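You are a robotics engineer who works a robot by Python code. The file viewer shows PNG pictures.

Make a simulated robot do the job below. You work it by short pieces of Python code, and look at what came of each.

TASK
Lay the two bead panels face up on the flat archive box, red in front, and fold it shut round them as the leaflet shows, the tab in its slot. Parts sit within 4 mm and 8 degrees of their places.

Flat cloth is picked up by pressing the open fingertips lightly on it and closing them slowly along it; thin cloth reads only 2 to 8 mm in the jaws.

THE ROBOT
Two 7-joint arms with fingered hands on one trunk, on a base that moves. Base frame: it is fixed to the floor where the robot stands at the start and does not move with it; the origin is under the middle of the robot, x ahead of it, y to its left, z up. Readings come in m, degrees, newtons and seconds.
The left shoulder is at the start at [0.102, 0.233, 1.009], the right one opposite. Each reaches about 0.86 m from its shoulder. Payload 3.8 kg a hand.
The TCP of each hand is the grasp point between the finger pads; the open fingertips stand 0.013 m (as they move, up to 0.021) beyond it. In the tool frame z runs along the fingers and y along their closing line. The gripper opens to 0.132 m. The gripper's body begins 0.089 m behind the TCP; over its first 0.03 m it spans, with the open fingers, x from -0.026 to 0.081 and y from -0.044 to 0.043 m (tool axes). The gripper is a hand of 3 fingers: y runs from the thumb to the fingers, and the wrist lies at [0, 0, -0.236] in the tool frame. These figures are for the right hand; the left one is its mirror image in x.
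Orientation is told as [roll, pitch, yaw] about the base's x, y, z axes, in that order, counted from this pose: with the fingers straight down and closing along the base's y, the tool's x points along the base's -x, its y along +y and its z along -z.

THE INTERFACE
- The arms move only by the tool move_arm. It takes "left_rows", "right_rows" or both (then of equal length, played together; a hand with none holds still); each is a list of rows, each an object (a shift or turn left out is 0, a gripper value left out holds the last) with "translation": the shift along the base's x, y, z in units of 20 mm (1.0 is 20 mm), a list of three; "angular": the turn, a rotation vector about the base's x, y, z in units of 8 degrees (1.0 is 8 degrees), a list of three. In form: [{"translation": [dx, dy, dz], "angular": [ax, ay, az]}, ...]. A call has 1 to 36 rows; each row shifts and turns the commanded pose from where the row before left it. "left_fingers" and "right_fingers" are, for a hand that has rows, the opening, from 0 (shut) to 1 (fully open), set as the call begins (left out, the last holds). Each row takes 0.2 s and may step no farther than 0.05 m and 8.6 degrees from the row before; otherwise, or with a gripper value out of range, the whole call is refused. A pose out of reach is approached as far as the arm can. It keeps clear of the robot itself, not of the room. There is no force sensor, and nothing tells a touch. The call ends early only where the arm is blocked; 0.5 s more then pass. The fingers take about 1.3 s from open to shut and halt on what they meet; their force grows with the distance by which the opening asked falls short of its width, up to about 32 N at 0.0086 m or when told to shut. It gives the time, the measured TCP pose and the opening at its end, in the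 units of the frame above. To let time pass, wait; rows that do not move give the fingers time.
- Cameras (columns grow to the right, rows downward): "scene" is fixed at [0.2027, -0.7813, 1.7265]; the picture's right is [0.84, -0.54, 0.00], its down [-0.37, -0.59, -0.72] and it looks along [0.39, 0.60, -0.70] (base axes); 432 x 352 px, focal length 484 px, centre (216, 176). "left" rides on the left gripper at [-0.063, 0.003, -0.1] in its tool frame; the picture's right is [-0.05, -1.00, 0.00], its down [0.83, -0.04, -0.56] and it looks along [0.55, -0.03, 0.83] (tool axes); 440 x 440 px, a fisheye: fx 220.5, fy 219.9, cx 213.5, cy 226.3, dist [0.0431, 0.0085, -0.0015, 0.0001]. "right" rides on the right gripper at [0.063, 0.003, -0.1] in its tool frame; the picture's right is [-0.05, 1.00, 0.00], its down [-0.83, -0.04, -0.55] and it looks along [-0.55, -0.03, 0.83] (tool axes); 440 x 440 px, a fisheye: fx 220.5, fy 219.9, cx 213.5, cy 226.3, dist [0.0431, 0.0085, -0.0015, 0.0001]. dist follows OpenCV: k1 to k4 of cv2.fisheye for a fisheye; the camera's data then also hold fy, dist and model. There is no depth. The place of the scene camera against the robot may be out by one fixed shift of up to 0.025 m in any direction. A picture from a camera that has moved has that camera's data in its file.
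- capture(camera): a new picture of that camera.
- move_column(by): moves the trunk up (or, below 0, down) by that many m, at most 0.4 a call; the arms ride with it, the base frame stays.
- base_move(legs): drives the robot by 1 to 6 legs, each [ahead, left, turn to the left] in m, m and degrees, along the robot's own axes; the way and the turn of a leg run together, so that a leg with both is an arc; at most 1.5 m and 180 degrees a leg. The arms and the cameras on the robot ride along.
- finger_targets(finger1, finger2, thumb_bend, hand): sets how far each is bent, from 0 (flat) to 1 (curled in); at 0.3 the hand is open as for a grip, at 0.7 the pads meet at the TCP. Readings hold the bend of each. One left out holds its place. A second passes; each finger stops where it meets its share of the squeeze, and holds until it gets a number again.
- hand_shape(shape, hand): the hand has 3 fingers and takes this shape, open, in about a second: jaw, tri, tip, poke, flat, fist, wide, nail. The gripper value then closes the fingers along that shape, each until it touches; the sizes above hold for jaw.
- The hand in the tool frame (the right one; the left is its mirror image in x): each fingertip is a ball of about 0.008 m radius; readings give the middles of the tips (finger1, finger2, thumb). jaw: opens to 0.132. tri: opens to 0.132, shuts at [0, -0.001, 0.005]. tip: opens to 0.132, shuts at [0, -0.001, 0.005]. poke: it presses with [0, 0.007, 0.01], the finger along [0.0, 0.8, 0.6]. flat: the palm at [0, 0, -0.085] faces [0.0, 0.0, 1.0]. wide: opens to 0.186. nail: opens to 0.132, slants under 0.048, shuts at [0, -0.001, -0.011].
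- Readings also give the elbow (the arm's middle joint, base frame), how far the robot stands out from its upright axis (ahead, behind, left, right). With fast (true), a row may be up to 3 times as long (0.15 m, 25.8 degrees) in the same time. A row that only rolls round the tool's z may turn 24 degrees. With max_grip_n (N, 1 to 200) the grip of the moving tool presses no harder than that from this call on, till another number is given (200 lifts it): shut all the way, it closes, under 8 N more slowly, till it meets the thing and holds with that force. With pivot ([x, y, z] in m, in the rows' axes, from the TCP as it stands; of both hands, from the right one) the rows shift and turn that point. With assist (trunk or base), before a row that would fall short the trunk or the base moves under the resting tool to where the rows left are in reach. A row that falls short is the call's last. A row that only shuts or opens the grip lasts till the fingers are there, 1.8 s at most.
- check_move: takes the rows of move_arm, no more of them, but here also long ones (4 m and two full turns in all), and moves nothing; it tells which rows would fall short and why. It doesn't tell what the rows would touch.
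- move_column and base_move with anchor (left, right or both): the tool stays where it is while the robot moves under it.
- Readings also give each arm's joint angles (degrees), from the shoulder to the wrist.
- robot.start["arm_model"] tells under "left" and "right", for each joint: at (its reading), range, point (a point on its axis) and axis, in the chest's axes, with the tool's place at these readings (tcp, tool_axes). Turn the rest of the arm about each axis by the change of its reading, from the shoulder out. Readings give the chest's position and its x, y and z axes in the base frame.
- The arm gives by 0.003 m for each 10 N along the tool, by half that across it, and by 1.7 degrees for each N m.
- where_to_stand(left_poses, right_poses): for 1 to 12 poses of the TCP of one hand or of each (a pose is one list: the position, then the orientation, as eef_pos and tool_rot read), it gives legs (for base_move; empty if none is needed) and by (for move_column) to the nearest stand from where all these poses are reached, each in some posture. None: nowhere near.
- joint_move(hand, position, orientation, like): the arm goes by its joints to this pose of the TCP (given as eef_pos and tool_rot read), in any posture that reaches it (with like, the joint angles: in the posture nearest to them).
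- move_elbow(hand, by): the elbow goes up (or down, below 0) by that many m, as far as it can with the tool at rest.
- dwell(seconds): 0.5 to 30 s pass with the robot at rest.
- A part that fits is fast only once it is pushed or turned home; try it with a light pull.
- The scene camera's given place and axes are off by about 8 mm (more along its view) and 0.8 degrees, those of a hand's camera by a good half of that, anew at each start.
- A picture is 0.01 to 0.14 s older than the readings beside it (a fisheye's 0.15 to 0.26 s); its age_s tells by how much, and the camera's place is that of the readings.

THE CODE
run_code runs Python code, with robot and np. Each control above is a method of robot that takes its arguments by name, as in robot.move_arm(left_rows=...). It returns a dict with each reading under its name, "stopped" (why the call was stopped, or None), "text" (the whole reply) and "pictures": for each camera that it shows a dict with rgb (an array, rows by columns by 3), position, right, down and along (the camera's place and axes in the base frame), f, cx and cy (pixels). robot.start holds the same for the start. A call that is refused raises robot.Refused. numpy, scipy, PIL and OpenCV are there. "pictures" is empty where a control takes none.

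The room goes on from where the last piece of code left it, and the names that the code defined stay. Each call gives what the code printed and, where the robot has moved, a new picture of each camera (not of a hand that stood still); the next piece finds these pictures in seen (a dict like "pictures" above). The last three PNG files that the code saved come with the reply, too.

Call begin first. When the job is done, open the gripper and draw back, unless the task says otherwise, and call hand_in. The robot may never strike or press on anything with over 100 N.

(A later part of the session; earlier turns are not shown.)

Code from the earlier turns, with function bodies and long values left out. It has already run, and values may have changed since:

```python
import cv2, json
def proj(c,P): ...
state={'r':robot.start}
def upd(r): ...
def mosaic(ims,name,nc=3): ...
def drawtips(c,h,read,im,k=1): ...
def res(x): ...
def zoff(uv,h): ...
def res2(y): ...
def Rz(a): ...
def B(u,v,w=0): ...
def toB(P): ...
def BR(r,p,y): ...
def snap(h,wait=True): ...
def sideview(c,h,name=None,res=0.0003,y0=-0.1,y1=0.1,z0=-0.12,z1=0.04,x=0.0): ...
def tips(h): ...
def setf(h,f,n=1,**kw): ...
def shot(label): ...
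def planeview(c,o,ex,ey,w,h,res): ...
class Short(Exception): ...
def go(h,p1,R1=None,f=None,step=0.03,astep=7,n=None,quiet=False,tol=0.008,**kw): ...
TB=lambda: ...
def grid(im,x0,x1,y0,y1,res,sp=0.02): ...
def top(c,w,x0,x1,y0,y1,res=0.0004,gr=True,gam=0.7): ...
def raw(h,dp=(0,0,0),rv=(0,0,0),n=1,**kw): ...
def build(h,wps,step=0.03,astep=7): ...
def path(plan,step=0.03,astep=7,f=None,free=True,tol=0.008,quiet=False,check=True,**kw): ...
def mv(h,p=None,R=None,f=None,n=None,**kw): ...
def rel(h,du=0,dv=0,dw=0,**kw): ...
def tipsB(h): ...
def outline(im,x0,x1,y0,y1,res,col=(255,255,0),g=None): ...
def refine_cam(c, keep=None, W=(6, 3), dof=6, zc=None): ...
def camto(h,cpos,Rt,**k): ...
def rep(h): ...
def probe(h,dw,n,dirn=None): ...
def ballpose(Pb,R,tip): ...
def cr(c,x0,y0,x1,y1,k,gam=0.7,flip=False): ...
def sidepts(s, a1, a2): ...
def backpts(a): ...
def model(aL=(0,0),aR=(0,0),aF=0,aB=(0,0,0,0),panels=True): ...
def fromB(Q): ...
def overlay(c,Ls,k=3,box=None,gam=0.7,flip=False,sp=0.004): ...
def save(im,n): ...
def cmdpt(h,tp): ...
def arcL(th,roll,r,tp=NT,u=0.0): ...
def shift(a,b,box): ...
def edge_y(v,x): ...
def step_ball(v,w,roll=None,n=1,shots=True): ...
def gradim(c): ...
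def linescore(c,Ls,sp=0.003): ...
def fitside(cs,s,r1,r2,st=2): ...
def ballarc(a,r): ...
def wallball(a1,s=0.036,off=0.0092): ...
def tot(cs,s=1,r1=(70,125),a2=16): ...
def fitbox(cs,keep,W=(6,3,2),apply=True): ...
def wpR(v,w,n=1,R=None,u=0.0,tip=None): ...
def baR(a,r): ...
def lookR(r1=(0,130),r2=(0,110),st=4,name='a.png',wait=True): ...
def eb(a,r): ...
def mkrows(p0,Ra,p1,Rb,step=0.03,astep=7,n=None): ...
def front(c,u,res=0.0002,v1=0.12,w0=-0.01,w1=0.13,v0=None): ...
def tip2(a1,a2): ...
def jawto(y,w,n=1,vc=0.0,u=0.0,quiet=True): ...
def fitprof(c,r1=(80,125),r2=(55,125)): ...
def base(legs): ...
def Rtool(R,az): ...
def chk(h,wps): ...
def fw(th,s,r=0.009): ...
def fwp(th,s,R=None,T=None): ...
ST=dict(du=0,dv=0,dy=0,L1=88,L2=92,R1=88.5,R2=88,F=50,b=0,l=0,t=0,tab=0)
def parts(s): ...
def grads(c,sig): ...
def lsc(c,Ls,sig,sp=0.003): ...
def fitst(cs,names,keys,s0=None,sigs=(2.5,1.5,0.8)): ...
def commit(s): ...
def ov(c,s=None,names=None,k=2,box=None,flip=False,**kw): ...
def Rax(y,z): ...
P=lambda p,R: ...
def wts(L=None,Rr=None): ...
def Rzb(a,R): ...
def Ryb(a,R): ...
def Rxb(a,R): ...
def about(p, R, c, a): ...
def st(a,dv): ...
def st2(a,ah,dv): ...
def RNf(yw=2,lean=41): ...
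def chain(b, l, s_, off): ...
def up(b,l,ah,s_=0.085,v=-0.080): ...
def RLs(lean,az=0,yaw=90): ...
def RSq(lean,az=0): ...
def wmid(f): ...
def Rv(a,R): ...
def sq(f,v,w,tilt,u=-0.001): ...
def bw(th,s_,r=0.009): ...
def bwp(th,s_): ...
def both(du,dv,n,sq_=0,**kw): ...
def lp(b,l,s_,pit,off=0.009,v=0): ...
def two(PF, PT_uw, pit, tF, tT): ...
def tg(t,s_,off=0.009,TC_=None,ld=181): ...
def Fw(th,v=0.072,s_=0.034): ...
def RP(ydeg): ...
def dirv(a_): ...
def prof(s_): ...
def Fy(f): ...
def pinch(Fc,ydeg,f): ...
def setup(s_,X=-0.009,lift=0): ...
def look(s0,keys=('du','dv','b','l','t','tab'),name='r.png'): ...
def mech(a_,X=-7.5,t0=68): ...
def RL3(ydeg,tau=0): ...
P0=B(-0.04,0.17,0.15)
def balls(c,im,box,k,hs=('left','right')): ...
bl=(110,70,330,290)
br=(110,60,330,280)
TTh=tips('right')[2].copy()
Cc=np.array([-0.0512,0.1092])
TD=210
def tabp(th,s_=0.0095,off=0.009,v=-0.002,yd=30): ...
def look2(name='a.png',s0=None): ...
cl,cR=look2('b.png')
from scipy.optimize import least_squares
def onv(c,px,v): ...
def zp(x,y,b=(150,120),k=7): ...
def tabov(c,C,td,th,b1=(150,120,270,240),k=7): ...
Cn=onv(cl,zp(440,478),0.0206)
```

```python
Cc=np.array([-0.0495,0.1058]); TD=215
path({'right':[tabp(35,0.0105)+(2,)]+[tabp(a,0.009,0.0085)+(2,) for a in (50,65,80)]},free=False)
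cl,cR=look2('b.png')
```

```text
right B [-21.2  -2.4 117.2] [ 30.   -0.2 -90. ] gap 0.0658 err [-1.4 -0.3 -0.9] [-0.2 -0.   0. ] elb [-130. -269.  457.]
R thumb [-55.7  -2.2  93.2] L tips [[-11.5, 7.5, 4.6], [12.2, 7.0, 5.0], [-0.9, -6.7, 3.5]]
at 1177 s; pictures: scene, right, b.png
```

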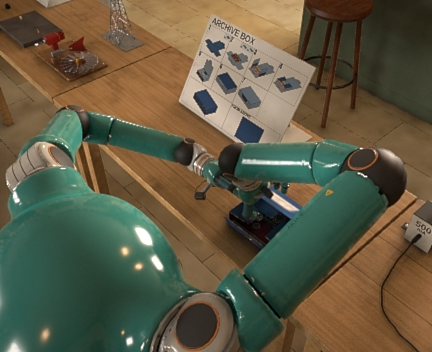

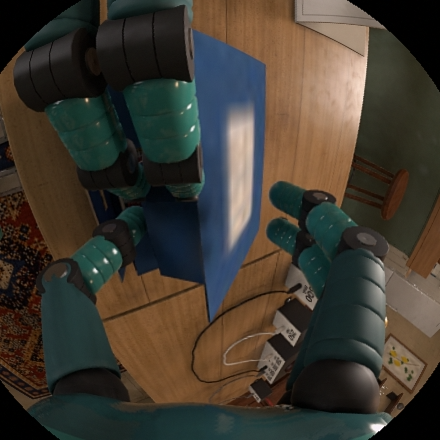

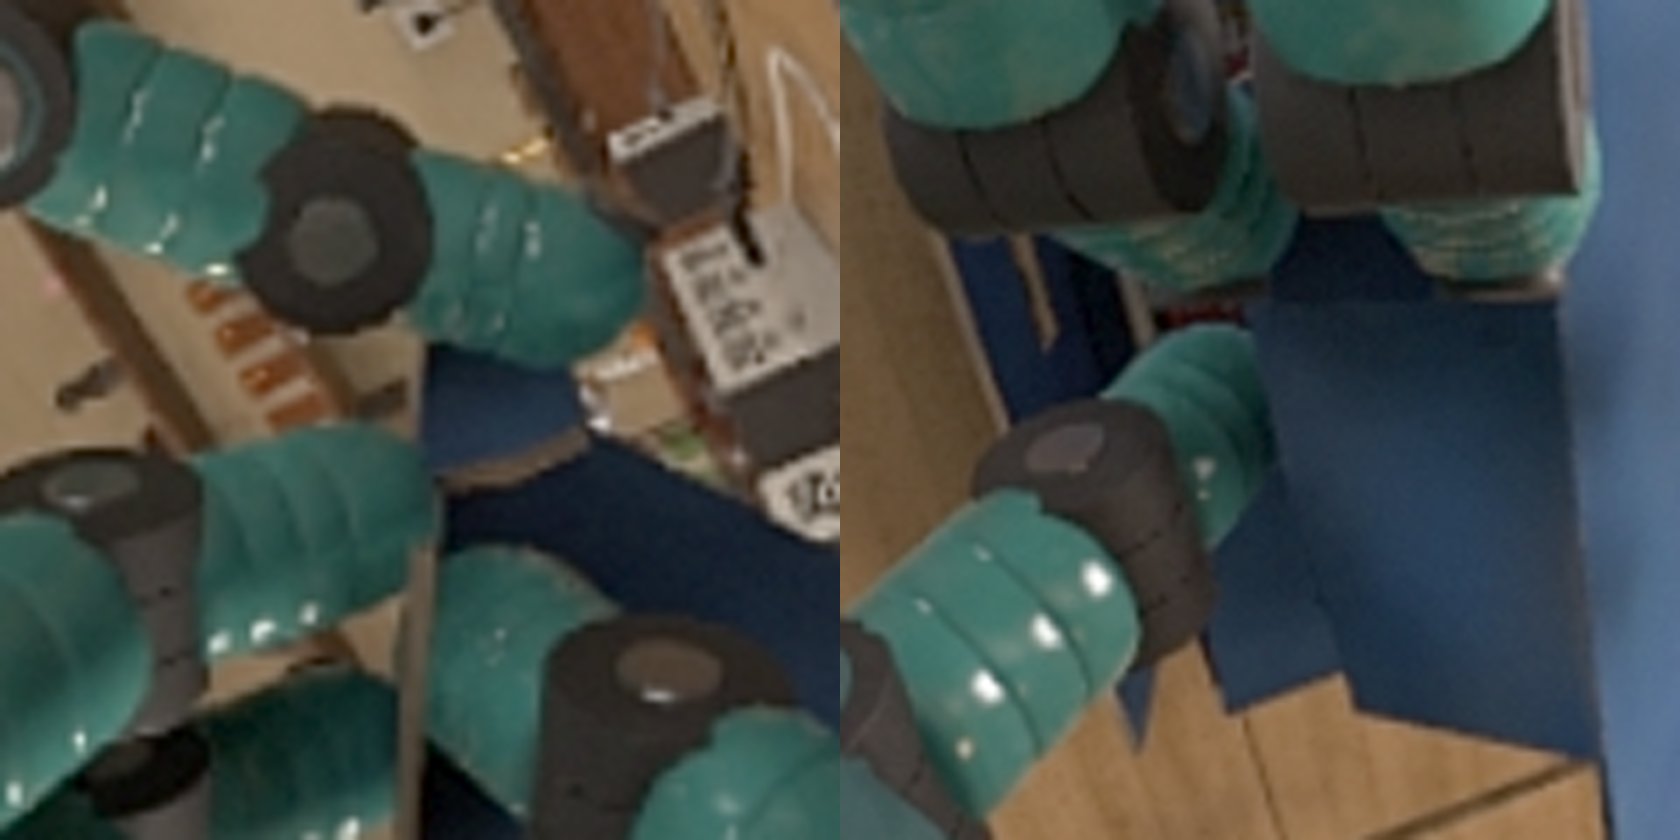

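```python
def meas(cl,pts):
    o={nm:onv(cl,zp(*px),v) for nm,px,v in pts}
    for k_,v_ in o.items(): print(k_,(v_*1000).round(1))
    return o
o=meas(cl,(('root',(440,482),0.0206),('cham',(540,460),0.0206),('tip',(585,432),0.015),('far',(425,345),-0.0206)))
d=o['tip']-o['root']; print(np.degrees(np.arctan2(d[1],d[0]))%360,np.linalg.norm(d))
save(tabov(cl,o['root'],215,65),'a.png')
Cc=np.array([-0.049,0.1062])
path({'right':[tabp(a,0.009,0.0083)+(2,) for a in (95,110)]},free=False)
cl,cR=look2('b.png')
```

```text
root [-50.1 106.2]
cham [-48.2  97.8]
tip [-46.6  93.9]
far [-49.6 109. ]
285.891702833855 0.012849847512650359
right B [-12.6  -3.9 119.1] [ 29.9  -0.2 -90. ] gap 0.0656 err [ 0.2 -1.8  0.8] [-0.2  0.1  0. ] elb [-129. -270.  455.]
R thumb [-47.1  -3.3  95.2] L tips [[-11.5, 7.5, 4.6], [12.2, 7.0, 5.0], [-0.9, -6.7, 3.5]]
at 1178 s; pictures: scene, right, a.png, b.png
```

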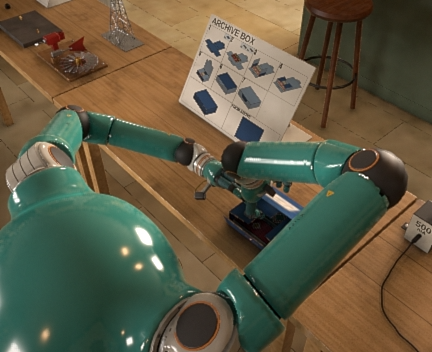

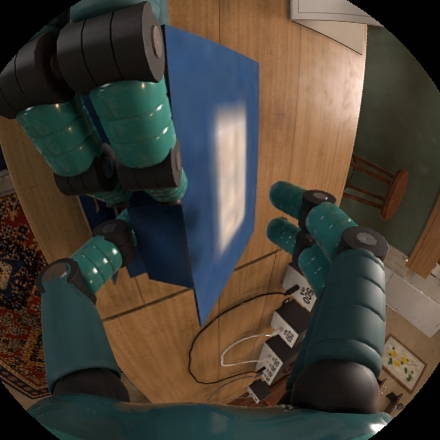

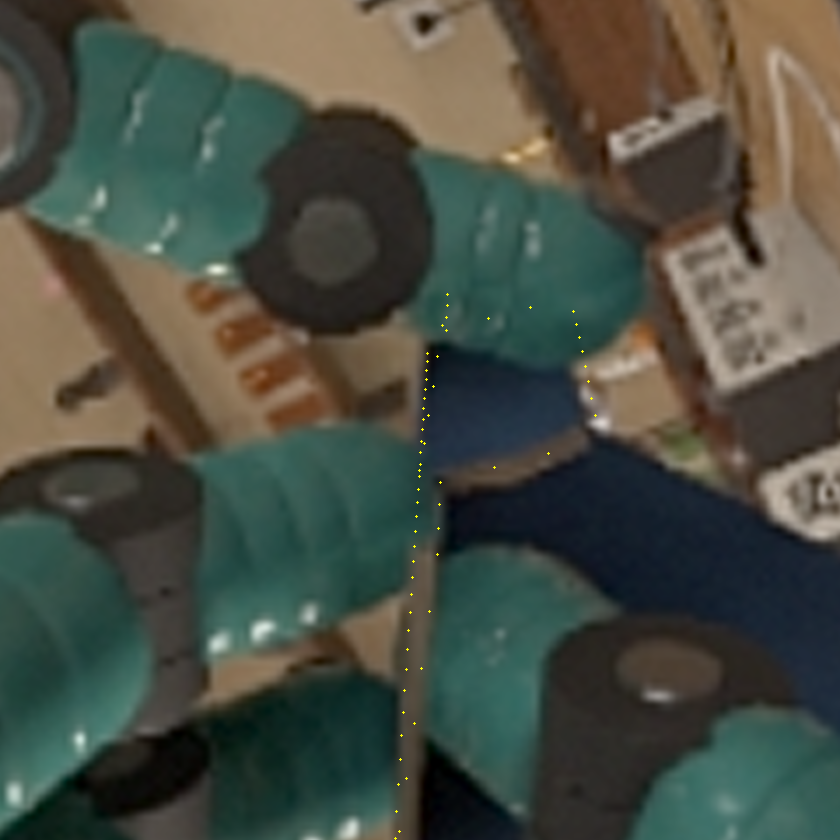

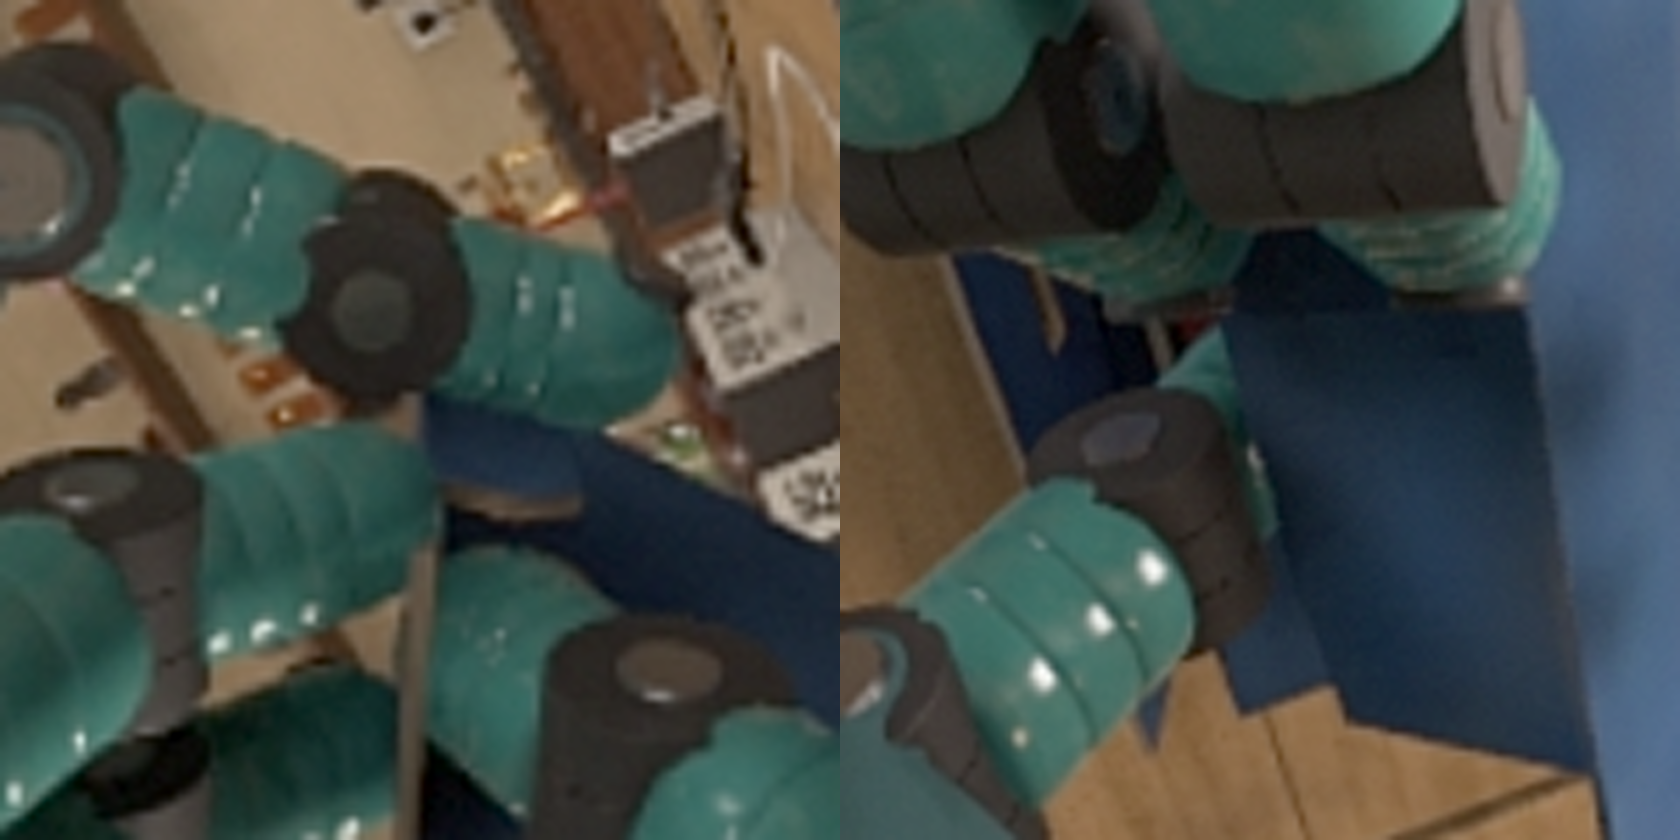

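```python
o=meas(cl,(('root',(440,490),0.0206),('cham',(540,510),0.0206),('tip',(580,500),0.015)))
d=o['tip']-o['root']; print(np.degrees(np.arctan2(d[1],d[0]))%360,np.linalg.norm(d))
save(tabov(cl,o['root'],215,100),'a.png')
print(chk('right',[tabp(122,0.009,0.008,yd=42)]))
path({'right':[tabp(112,0.009,0.008,yd=42)+(3,),tabp(122,0.009,0.008,yd=44)+(2,)]},free=False)
cl,cR=look2('b.png')
```

```text
root [-49.1 106.6]
cham [-43.6  99.7]
tip [-40.5  97. ]
312.1814013691885 0.012888174758171238
every row is in reach
right fingertips at the last pose, as now bent (base frame): [[0.75, -0.187, 0.908], [0.755, -0.211, 0.91], [0.691, -0.211, 0.855]]
right B [-17.2  -1.1 127.6] [ 44.2   0.  -89.8] gap 0.0651 err [-0.2  1.   0.9] [ 0.  -0.2  0.2] elb [-130. -249.  461.]
R thumb [-43.9  -1.3  94.9] L tips [[-11.5, 7.5, 4.6], [12.2, 7.0, 5.0], [-0.9, -6.7, 3.5]]
at 1180 s; pictures: scene, right, a.png, b.png
```

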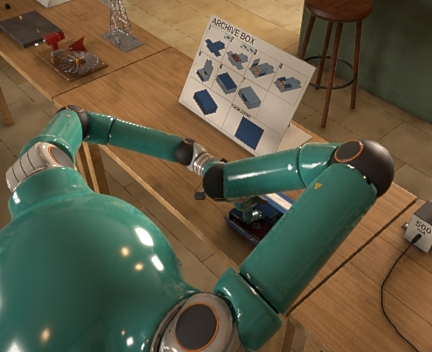

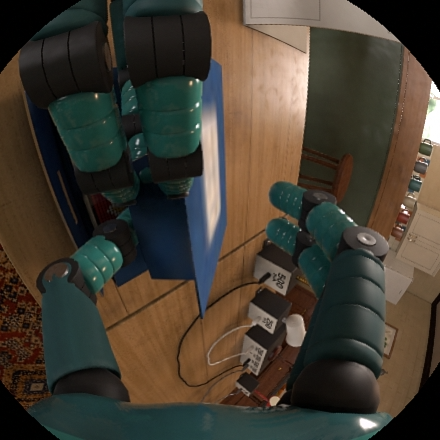

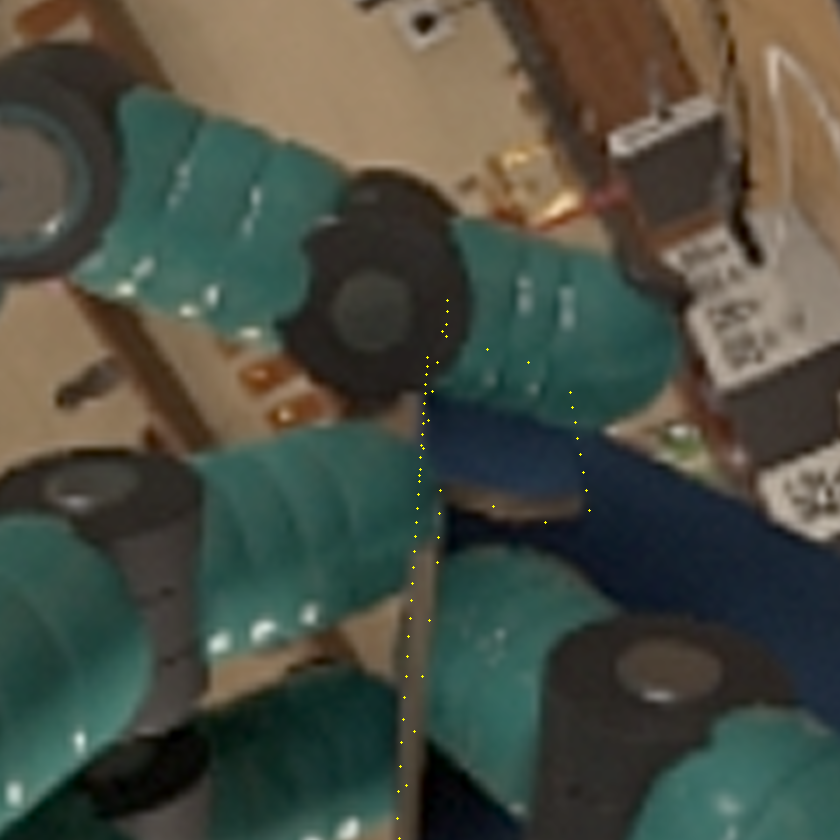

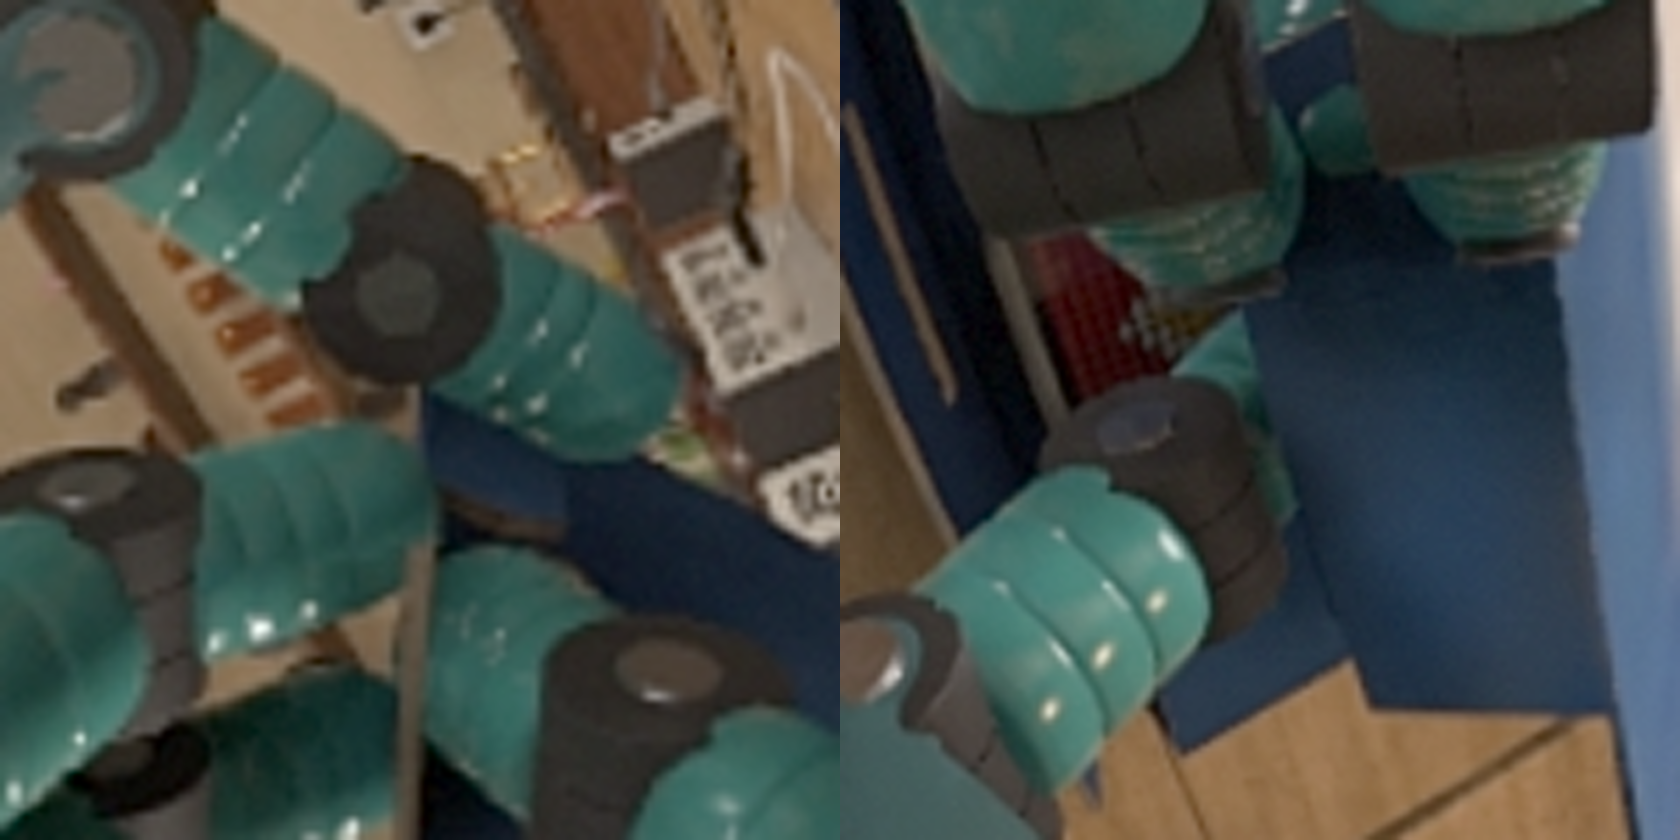

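```python
o=meas(cl,(('root',(440,490),0.0206),('cham',(528,532),0.0206),('tip',(565,527),0.015)))
d=o['tip']-o['root']; print(np.degrees(np.arctan2(d[1],d[0]))%360,np.linalg.norm(d))
save(tabov(cl,o['root'],213,110),'a.png')
upd(robot.dwell(seconds=15))
path({'right':[tabp(100,0.009,0.011,yd=40)+(3,),tabp(70,0.009,0.018,yd=35)+(3,)]},free=False)
upd(robot.dwell(seconds=3))
cl,cR=look2('b.png')
```

```text
root [-49.7 106.7]
cham [-42.7 101.7]
tip [-39.2  99.5]
325.4528670041684 0.012737470702160305
right B [-33.5  -3.4 119.7] [ 35.1   0.1 -89.8] gap 0.0661 err [-0.8 -1.3  0. ] [ 0.1 -0.1  0.2] elb [-131. -259.  465.]
R thumb [-65.1  -3.4  91.6] L tips [[-11.5, 7.5, 4.6], [12.2, 7.0, 5.0], [-0.9, -6.7, 3.5]]
at 1200 s; pictures: scene, right, a.png, b.png
```

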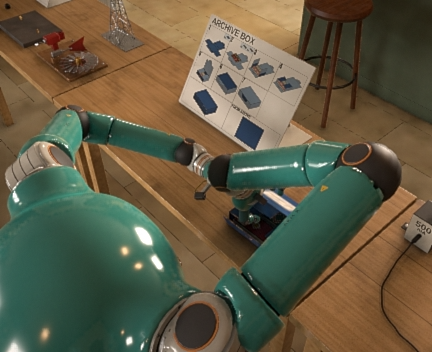

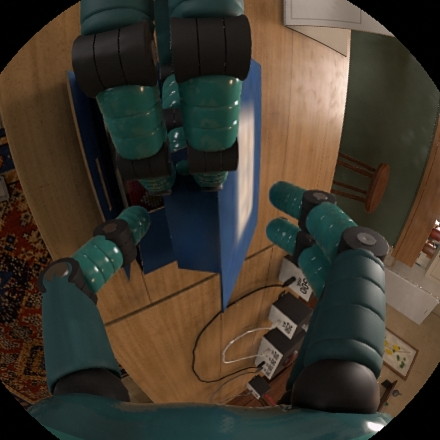

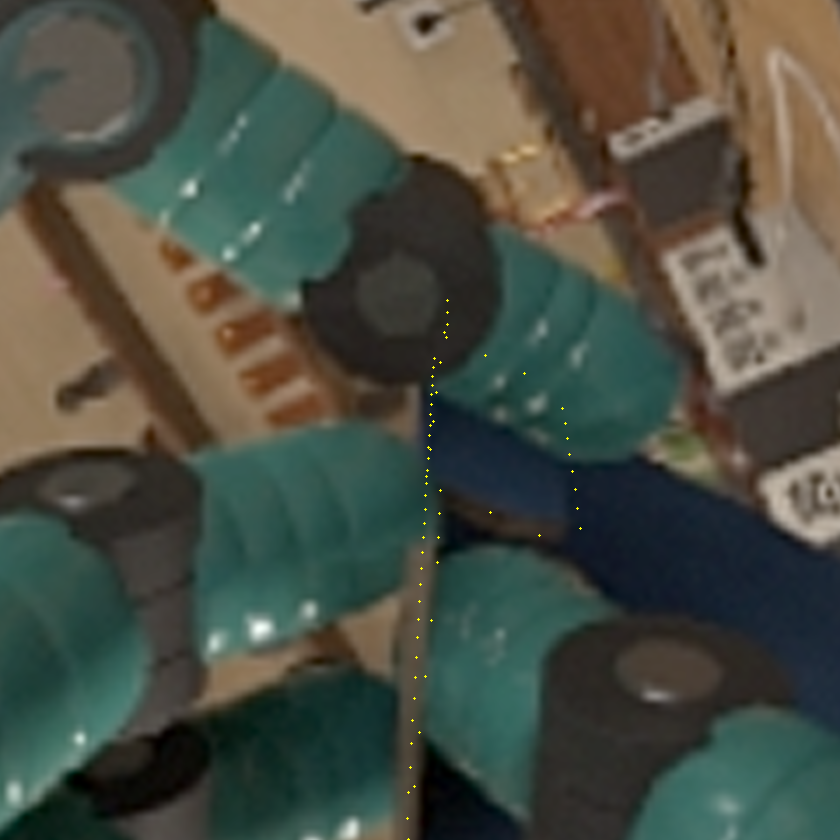

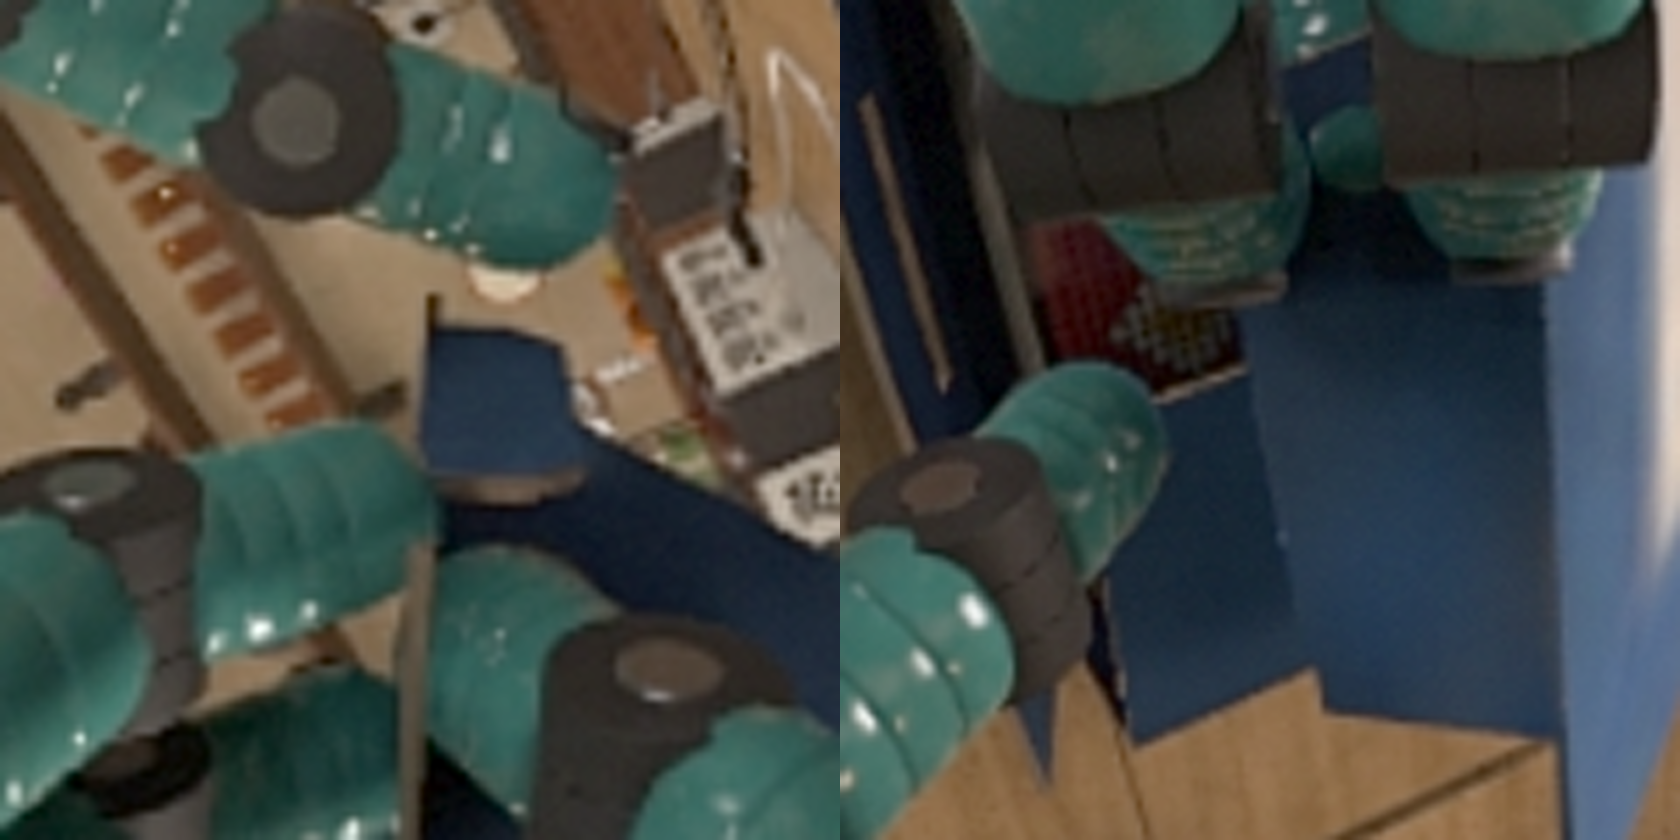

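```python
o=meas(cl,(('root',(438,486),0.0206),('cham',(540,493),0.0206),('tip',(582,477),0.015),('tipfar',(562,345),-0.015),('rootfar',(432,325),-0.0206)))
d=o['tip']-o['root']; print(np.degrees(np.arctan2(d[1],d[0]))%360,np.linalg.norm(d))
path({'right':[tabp(45,0.009,0.028,yd=30),(B(-0.075,-0.01,0.16),RP(24))]})
setf('left',0.14,max_grip_n=200)
path({'left':[(B(-0.040,0.075,0.1145),RL3(120),5)]})
cl=snap('left'); cR=snap('right',wait=False)
sL=fitst([cl],['lidL','lidR','tongueL','tongueR','tcrease'],['b','l','t'],dict(ST,tab=90))
bl=(150,110,290,250)
mosaic([cr(cl,*bl,6),ov(cl,sL,k=6,box=bl)],'a.png',2)
```

```text
root [-50.  106.4]
cham [-45.5  98.9]
tip [-42.9  95.7]
tipfar [-45.   94.9]
rootfar [-51.5 107.1]
303.6053134112964 0.012794879949660533
right B [-76.  -10.7 159.2] [ 24.2   0.1 -89.8] gap 0.0661 err [-1.  -0.7 -0.8] [ 0.1 -0.2  0.2] elb [-150. -284.  494.]
left B [-41.3  75.  115. ] [  90.1   30.  -179.6] gap 0.0183 err [-1.3  0.   0.5] [-0.1 -0.   0.4] elb [-260.  491.  215.]
{'b': 70.3, 'l': 74.7, 't': 65.8}
at 1204 s; pictures: scene, right, left, a.png
```

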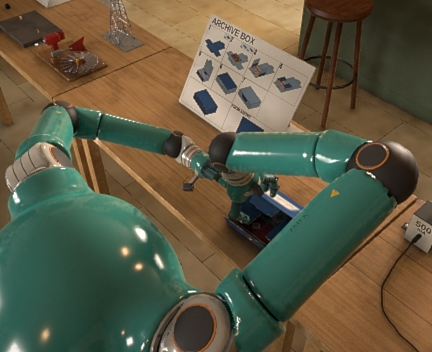

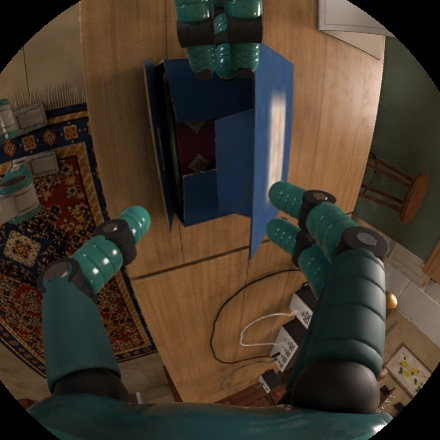

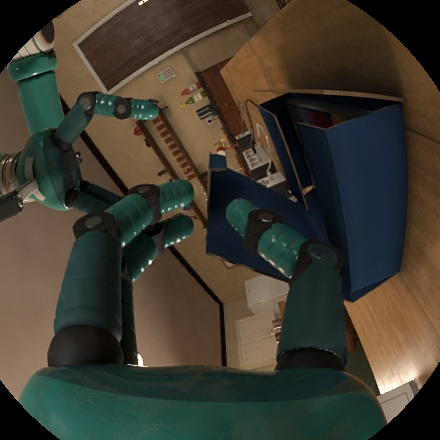

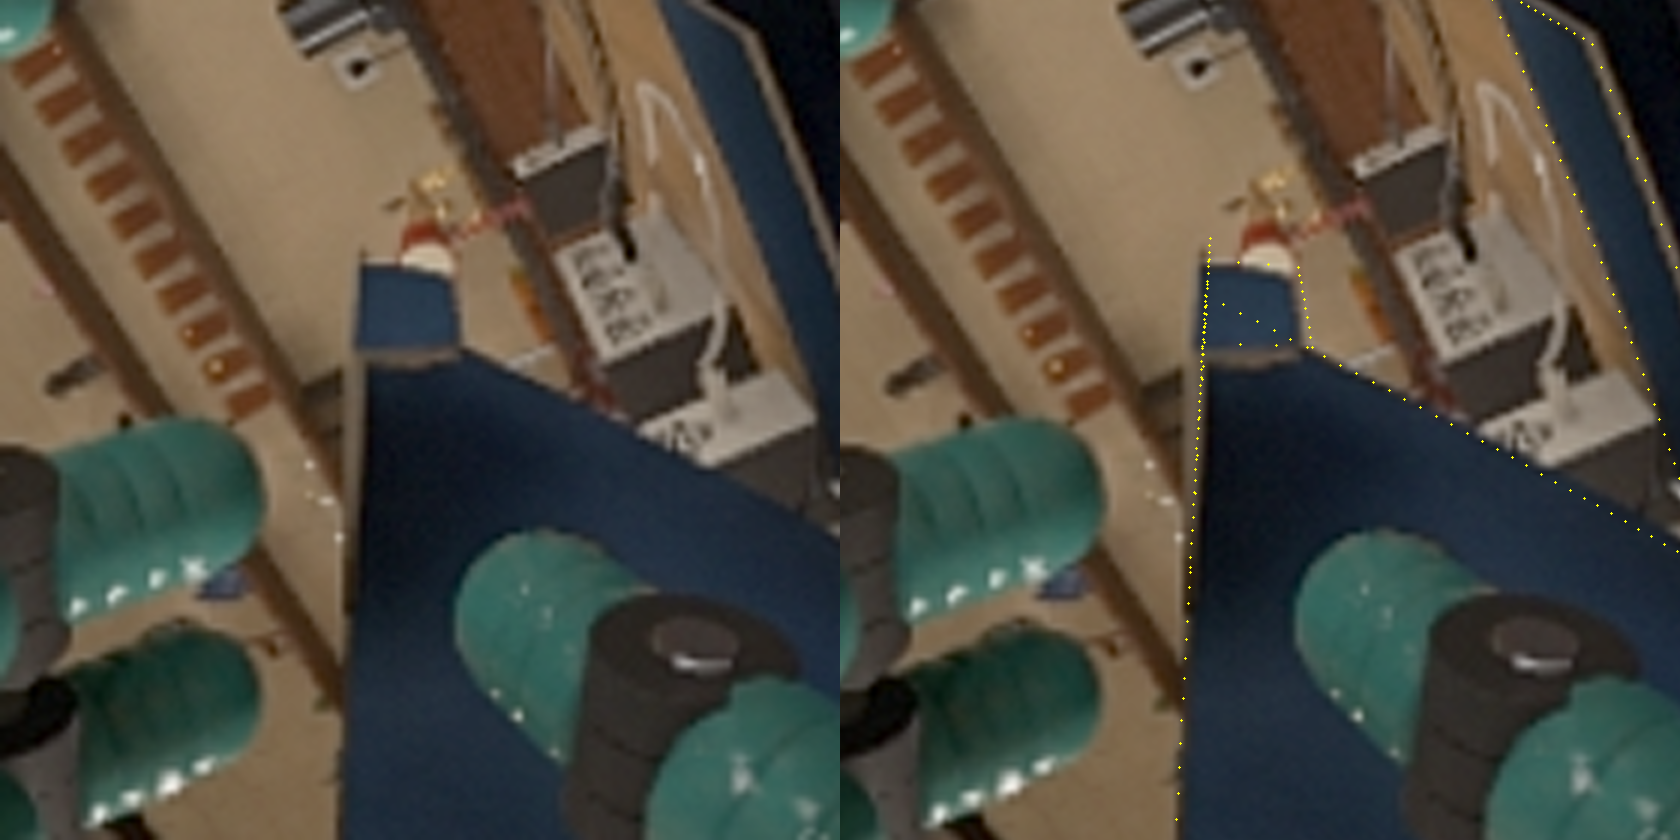

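```python
ST.update(tab=90,t=66)
path({'left':[(B(-0.040,0.12,0.115),RL3(120)),(P0,RL3(120))]})
import linecache
keys=[k for k in linecache.cache if k.startswith('code') or k.startswith('<code')]
print(len(keys),keys[-5:])
src={k:''.join(linecache.getlines(k)) for k in keys}
for k in keys:
    if 'lp(' in src[k] or 'two(' in src[k]: print(k,len(src[k]))
```

```text
left B [-41.  170.7 150.5] [ 90.1  30.  179.9] gap 0.0183 err [-1.   0.7  0.5] [-0.1  0.  -0.1] elb [-290.  524.  266.]
181 ['code176', 'code177', 'code178', 'code179', 'code180']
code145 770
code146 575
code149 1453
code150 457
code151 504
code152 560
code180 347
at 1206 s; pictures: scene, left
```

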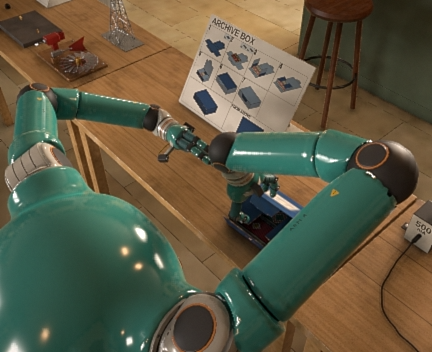

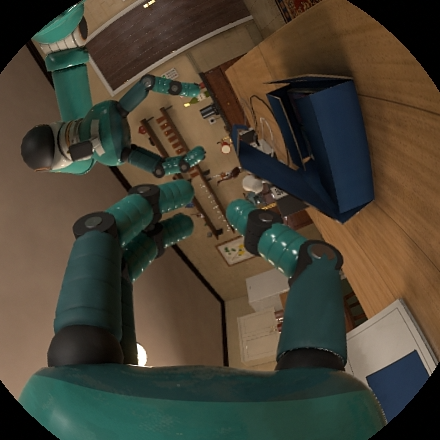

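```python
path({'left':[(P0,RL3(-180)),(P0,RL3(-120))]})
path({'left':[(P0,RL3(-90)),(B(-0.02,0.18,0.14),Rxb(-50,BR(0,0,-30)))]})
path({'left':[(B(-0.01,0.17,0.11),RSq(55))]})
print(state['r']['left_joint angles'])
for ln in (55,60,65):
    print(ln,chk('left',[(B(0,0.13,0.06),RSq(ln)),(B(0,0.074,0.027),RSq(ln))])[:300])
upd(robot.hand_shape(shape='wide',hand='left'))
print(tips('left')*1000,state['r']['left_finger_gap'])
```

```text
left B [-38.1 170.  149.7] [-90.4  29.8  -0.2] gap 0.0183 err [ 1.9 -0.  -0.3] [-0.3 -0.2  0. ] elb [-319.  508.  184.]
left B [-19.9 180.8 141.6] [-45.9 -22.4 -20.2] gap 0.0183 err [0.1 0.8 1.6] [0.  0.1 0.2] elb [-272.  513.  255.]
left B [-10.9 170.5 109.1] [  0.3 -55.  -90.3] gap 0.0183 err [-0.9  0.5 -0.9] [-0.  -0.2 -0. ] elb [-276.  495.  191.]
[50.0, 65.8, -15.0, 100.2, -64.2, 72.9, -151.1]
55 every row is in reach
left fingertips at the last pose, as now bent (base frame): [[0.739, -0.135, 0.794], [0.736, -0.121, 0.775], [0.703, -0.134, 0.785]]
60 every row is in reach
left fingertips at the last pose, as now bent (base frame): [[0.739, -0.134, 0.795], [0.737, -0.122, 0.775], [0.703, -0.134, 0.786]]
65 every row is in reach
left fingertips at the last pose, as now bent (base frame): [[0.739, -0.134, 0.796], [0.737, -0.124, 0.775], [0.703, -0.134, 0.786]]
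[[-12.2  99.  -11. ]
 [ 11.8  99.3 -11. ]
 [  0.8 -93.7  -9.1]] 0.1448
at 1216 s; pictures: scene, left
```

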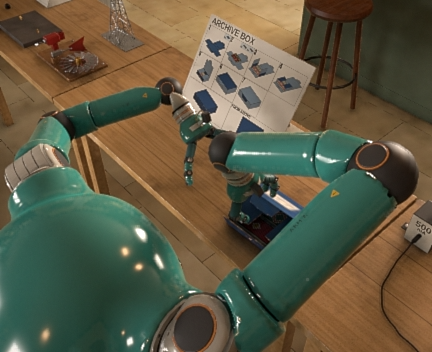

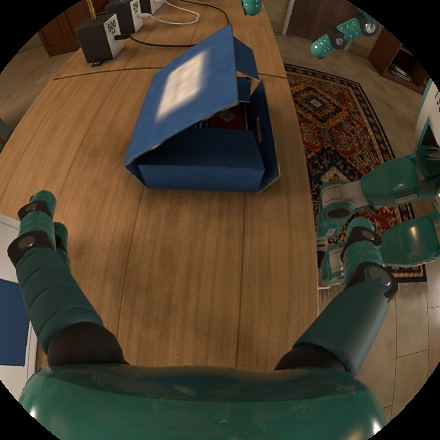

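```python
WT={}
for f_ in (0.68,0.74,0.82,1.0):
    setf('left',f_,n=3); upd(robot.dwell(seconds=0.5)); WT[f_]=tips('left'); print(f_,(tips('left')*1000).round(1).tolist(),state['r']['left_finger_gap'])
path({'left':[(B(0,0.13,0.065),RSq(62))]})
cl=snap('left'); cR=snap('right',wait=False)
s=fitst([cl],['front','fbot','backL','lidL','lidR','tongueL','tongueR','Lwbot','Lwf','Lflap'],['du','dv','dy','b','l','t','F'])
sR=fitst([cR],['front','lidL','lidR','tongueL','tongueR','tcrease'],['du','dv','dy','b','l','t','F'],s)
mosaic([ov(cl,s,k=3,box=(60,20,360,320)),ov(cR,sR,k=3,box=(60,20,360,320))],'a.png',2)
```

```text
0.68 [[-11.7, 71.2, 5.0], [11.7, 71.1, 4.8], [-0.6, -72.2, 4.1]] 0.1257
0.74 [[-12.2, 76.7, 4.7], [12.6, 76.8, 4.2], [0.6, -78.0, 1.9]] 0.1324
0.82 [[-12.1, 85.4, -1.2], [12.1, 83.8, -2.0], [0.2, -85.3, -1.9]] 0.1502
1.0 [[-11.9, 102.1, -13.0], [12.0, 101.5, -11.7], [0.2, -102.4, -14.6]] 0.1859
left B [  0.3 127.7  66.1] [  0.1 -62.  -90.3] gap 0.1859 err [ 0.3 -2.3  1.1] [-0.  -0.  -0.2] elb [-271.  463.  147.]
{'du': -1.1, 'dv': 2.5, 'dy': 0.4, 'b': 68.9, 'l': 74.5, 't': 66.3, 'F': 72.5}
{'du': 1.5, 'dv': -3.4, 'dy': 0.2, 'b': 69.6, 'l': 74.3, 't': 69.1, 'F': 69.7}
at 1230 s; pictures: scene, left, a.png
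```

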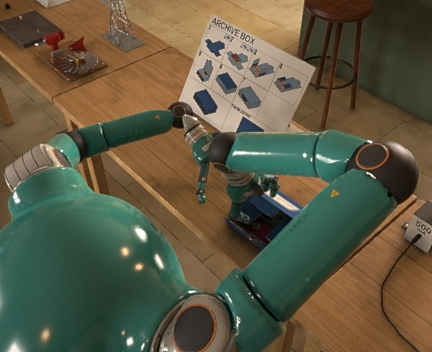

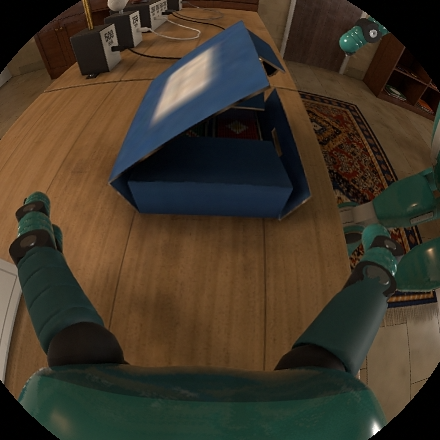

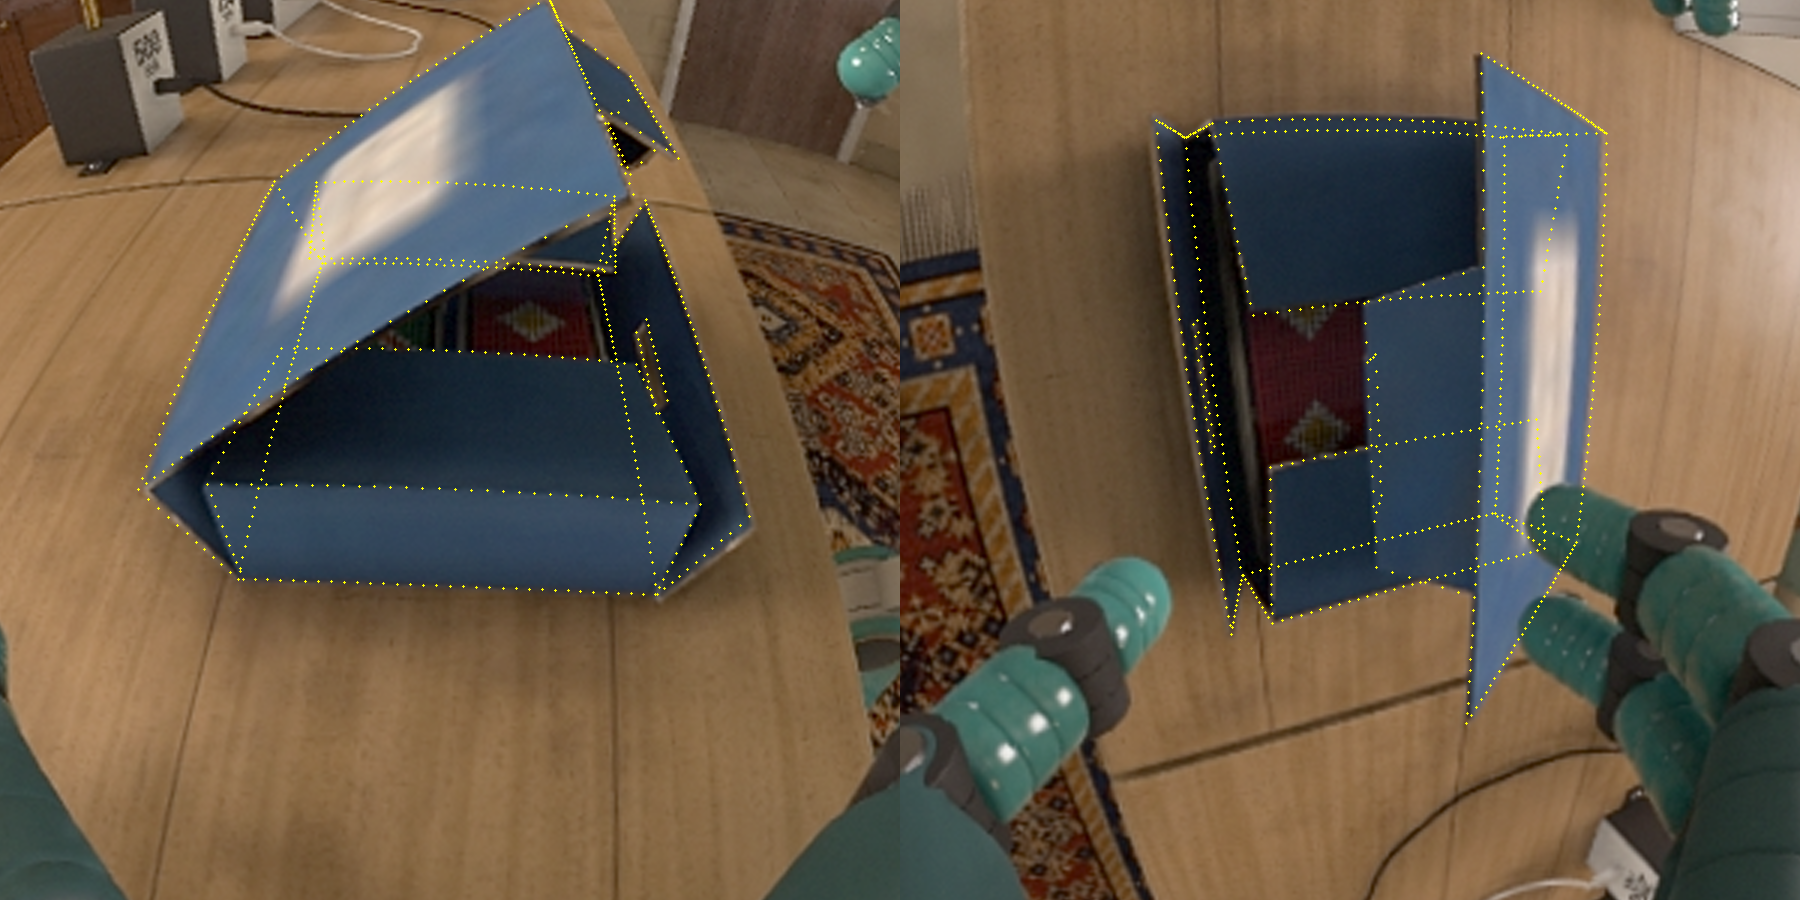

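```python
for i in range(1,110):
    t_=src.get('code%d'%i,'')
    if 'panel' in t_.lower() or 'pan(' in t_ : print(i,end=' ')
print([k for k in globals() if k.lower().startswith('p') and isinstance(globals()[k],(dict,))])
L=[np.array([[u+s['du']/1000,-0.03,0.0135],[u+s['du']/1000,0.03,0.0135]]) for u in (-0.0585,-0.002,0.002,0.0585)]
bx=(170,100,290,150)
a=cr(cl,*bx,12,gam=0.45); b=overlay(cl,L,12,bx)
L2=[np.array([[u+sR['du']/1000,-0.05,0.0135],[u+sR['du']/1000,0.05,0.0135]]) for u in (-0.0585,)]
bx2=(140,100,260,190)
mosaic([a,b],'a.png',1); mosaic([cr(cR,*bx2,7,gam=0.45),overlay(cR,L2,7,bx2)],'b.png',2)
```

```text
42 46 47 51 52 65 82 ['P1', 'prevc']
at 1230 s; pictures: a.png, b.png
```

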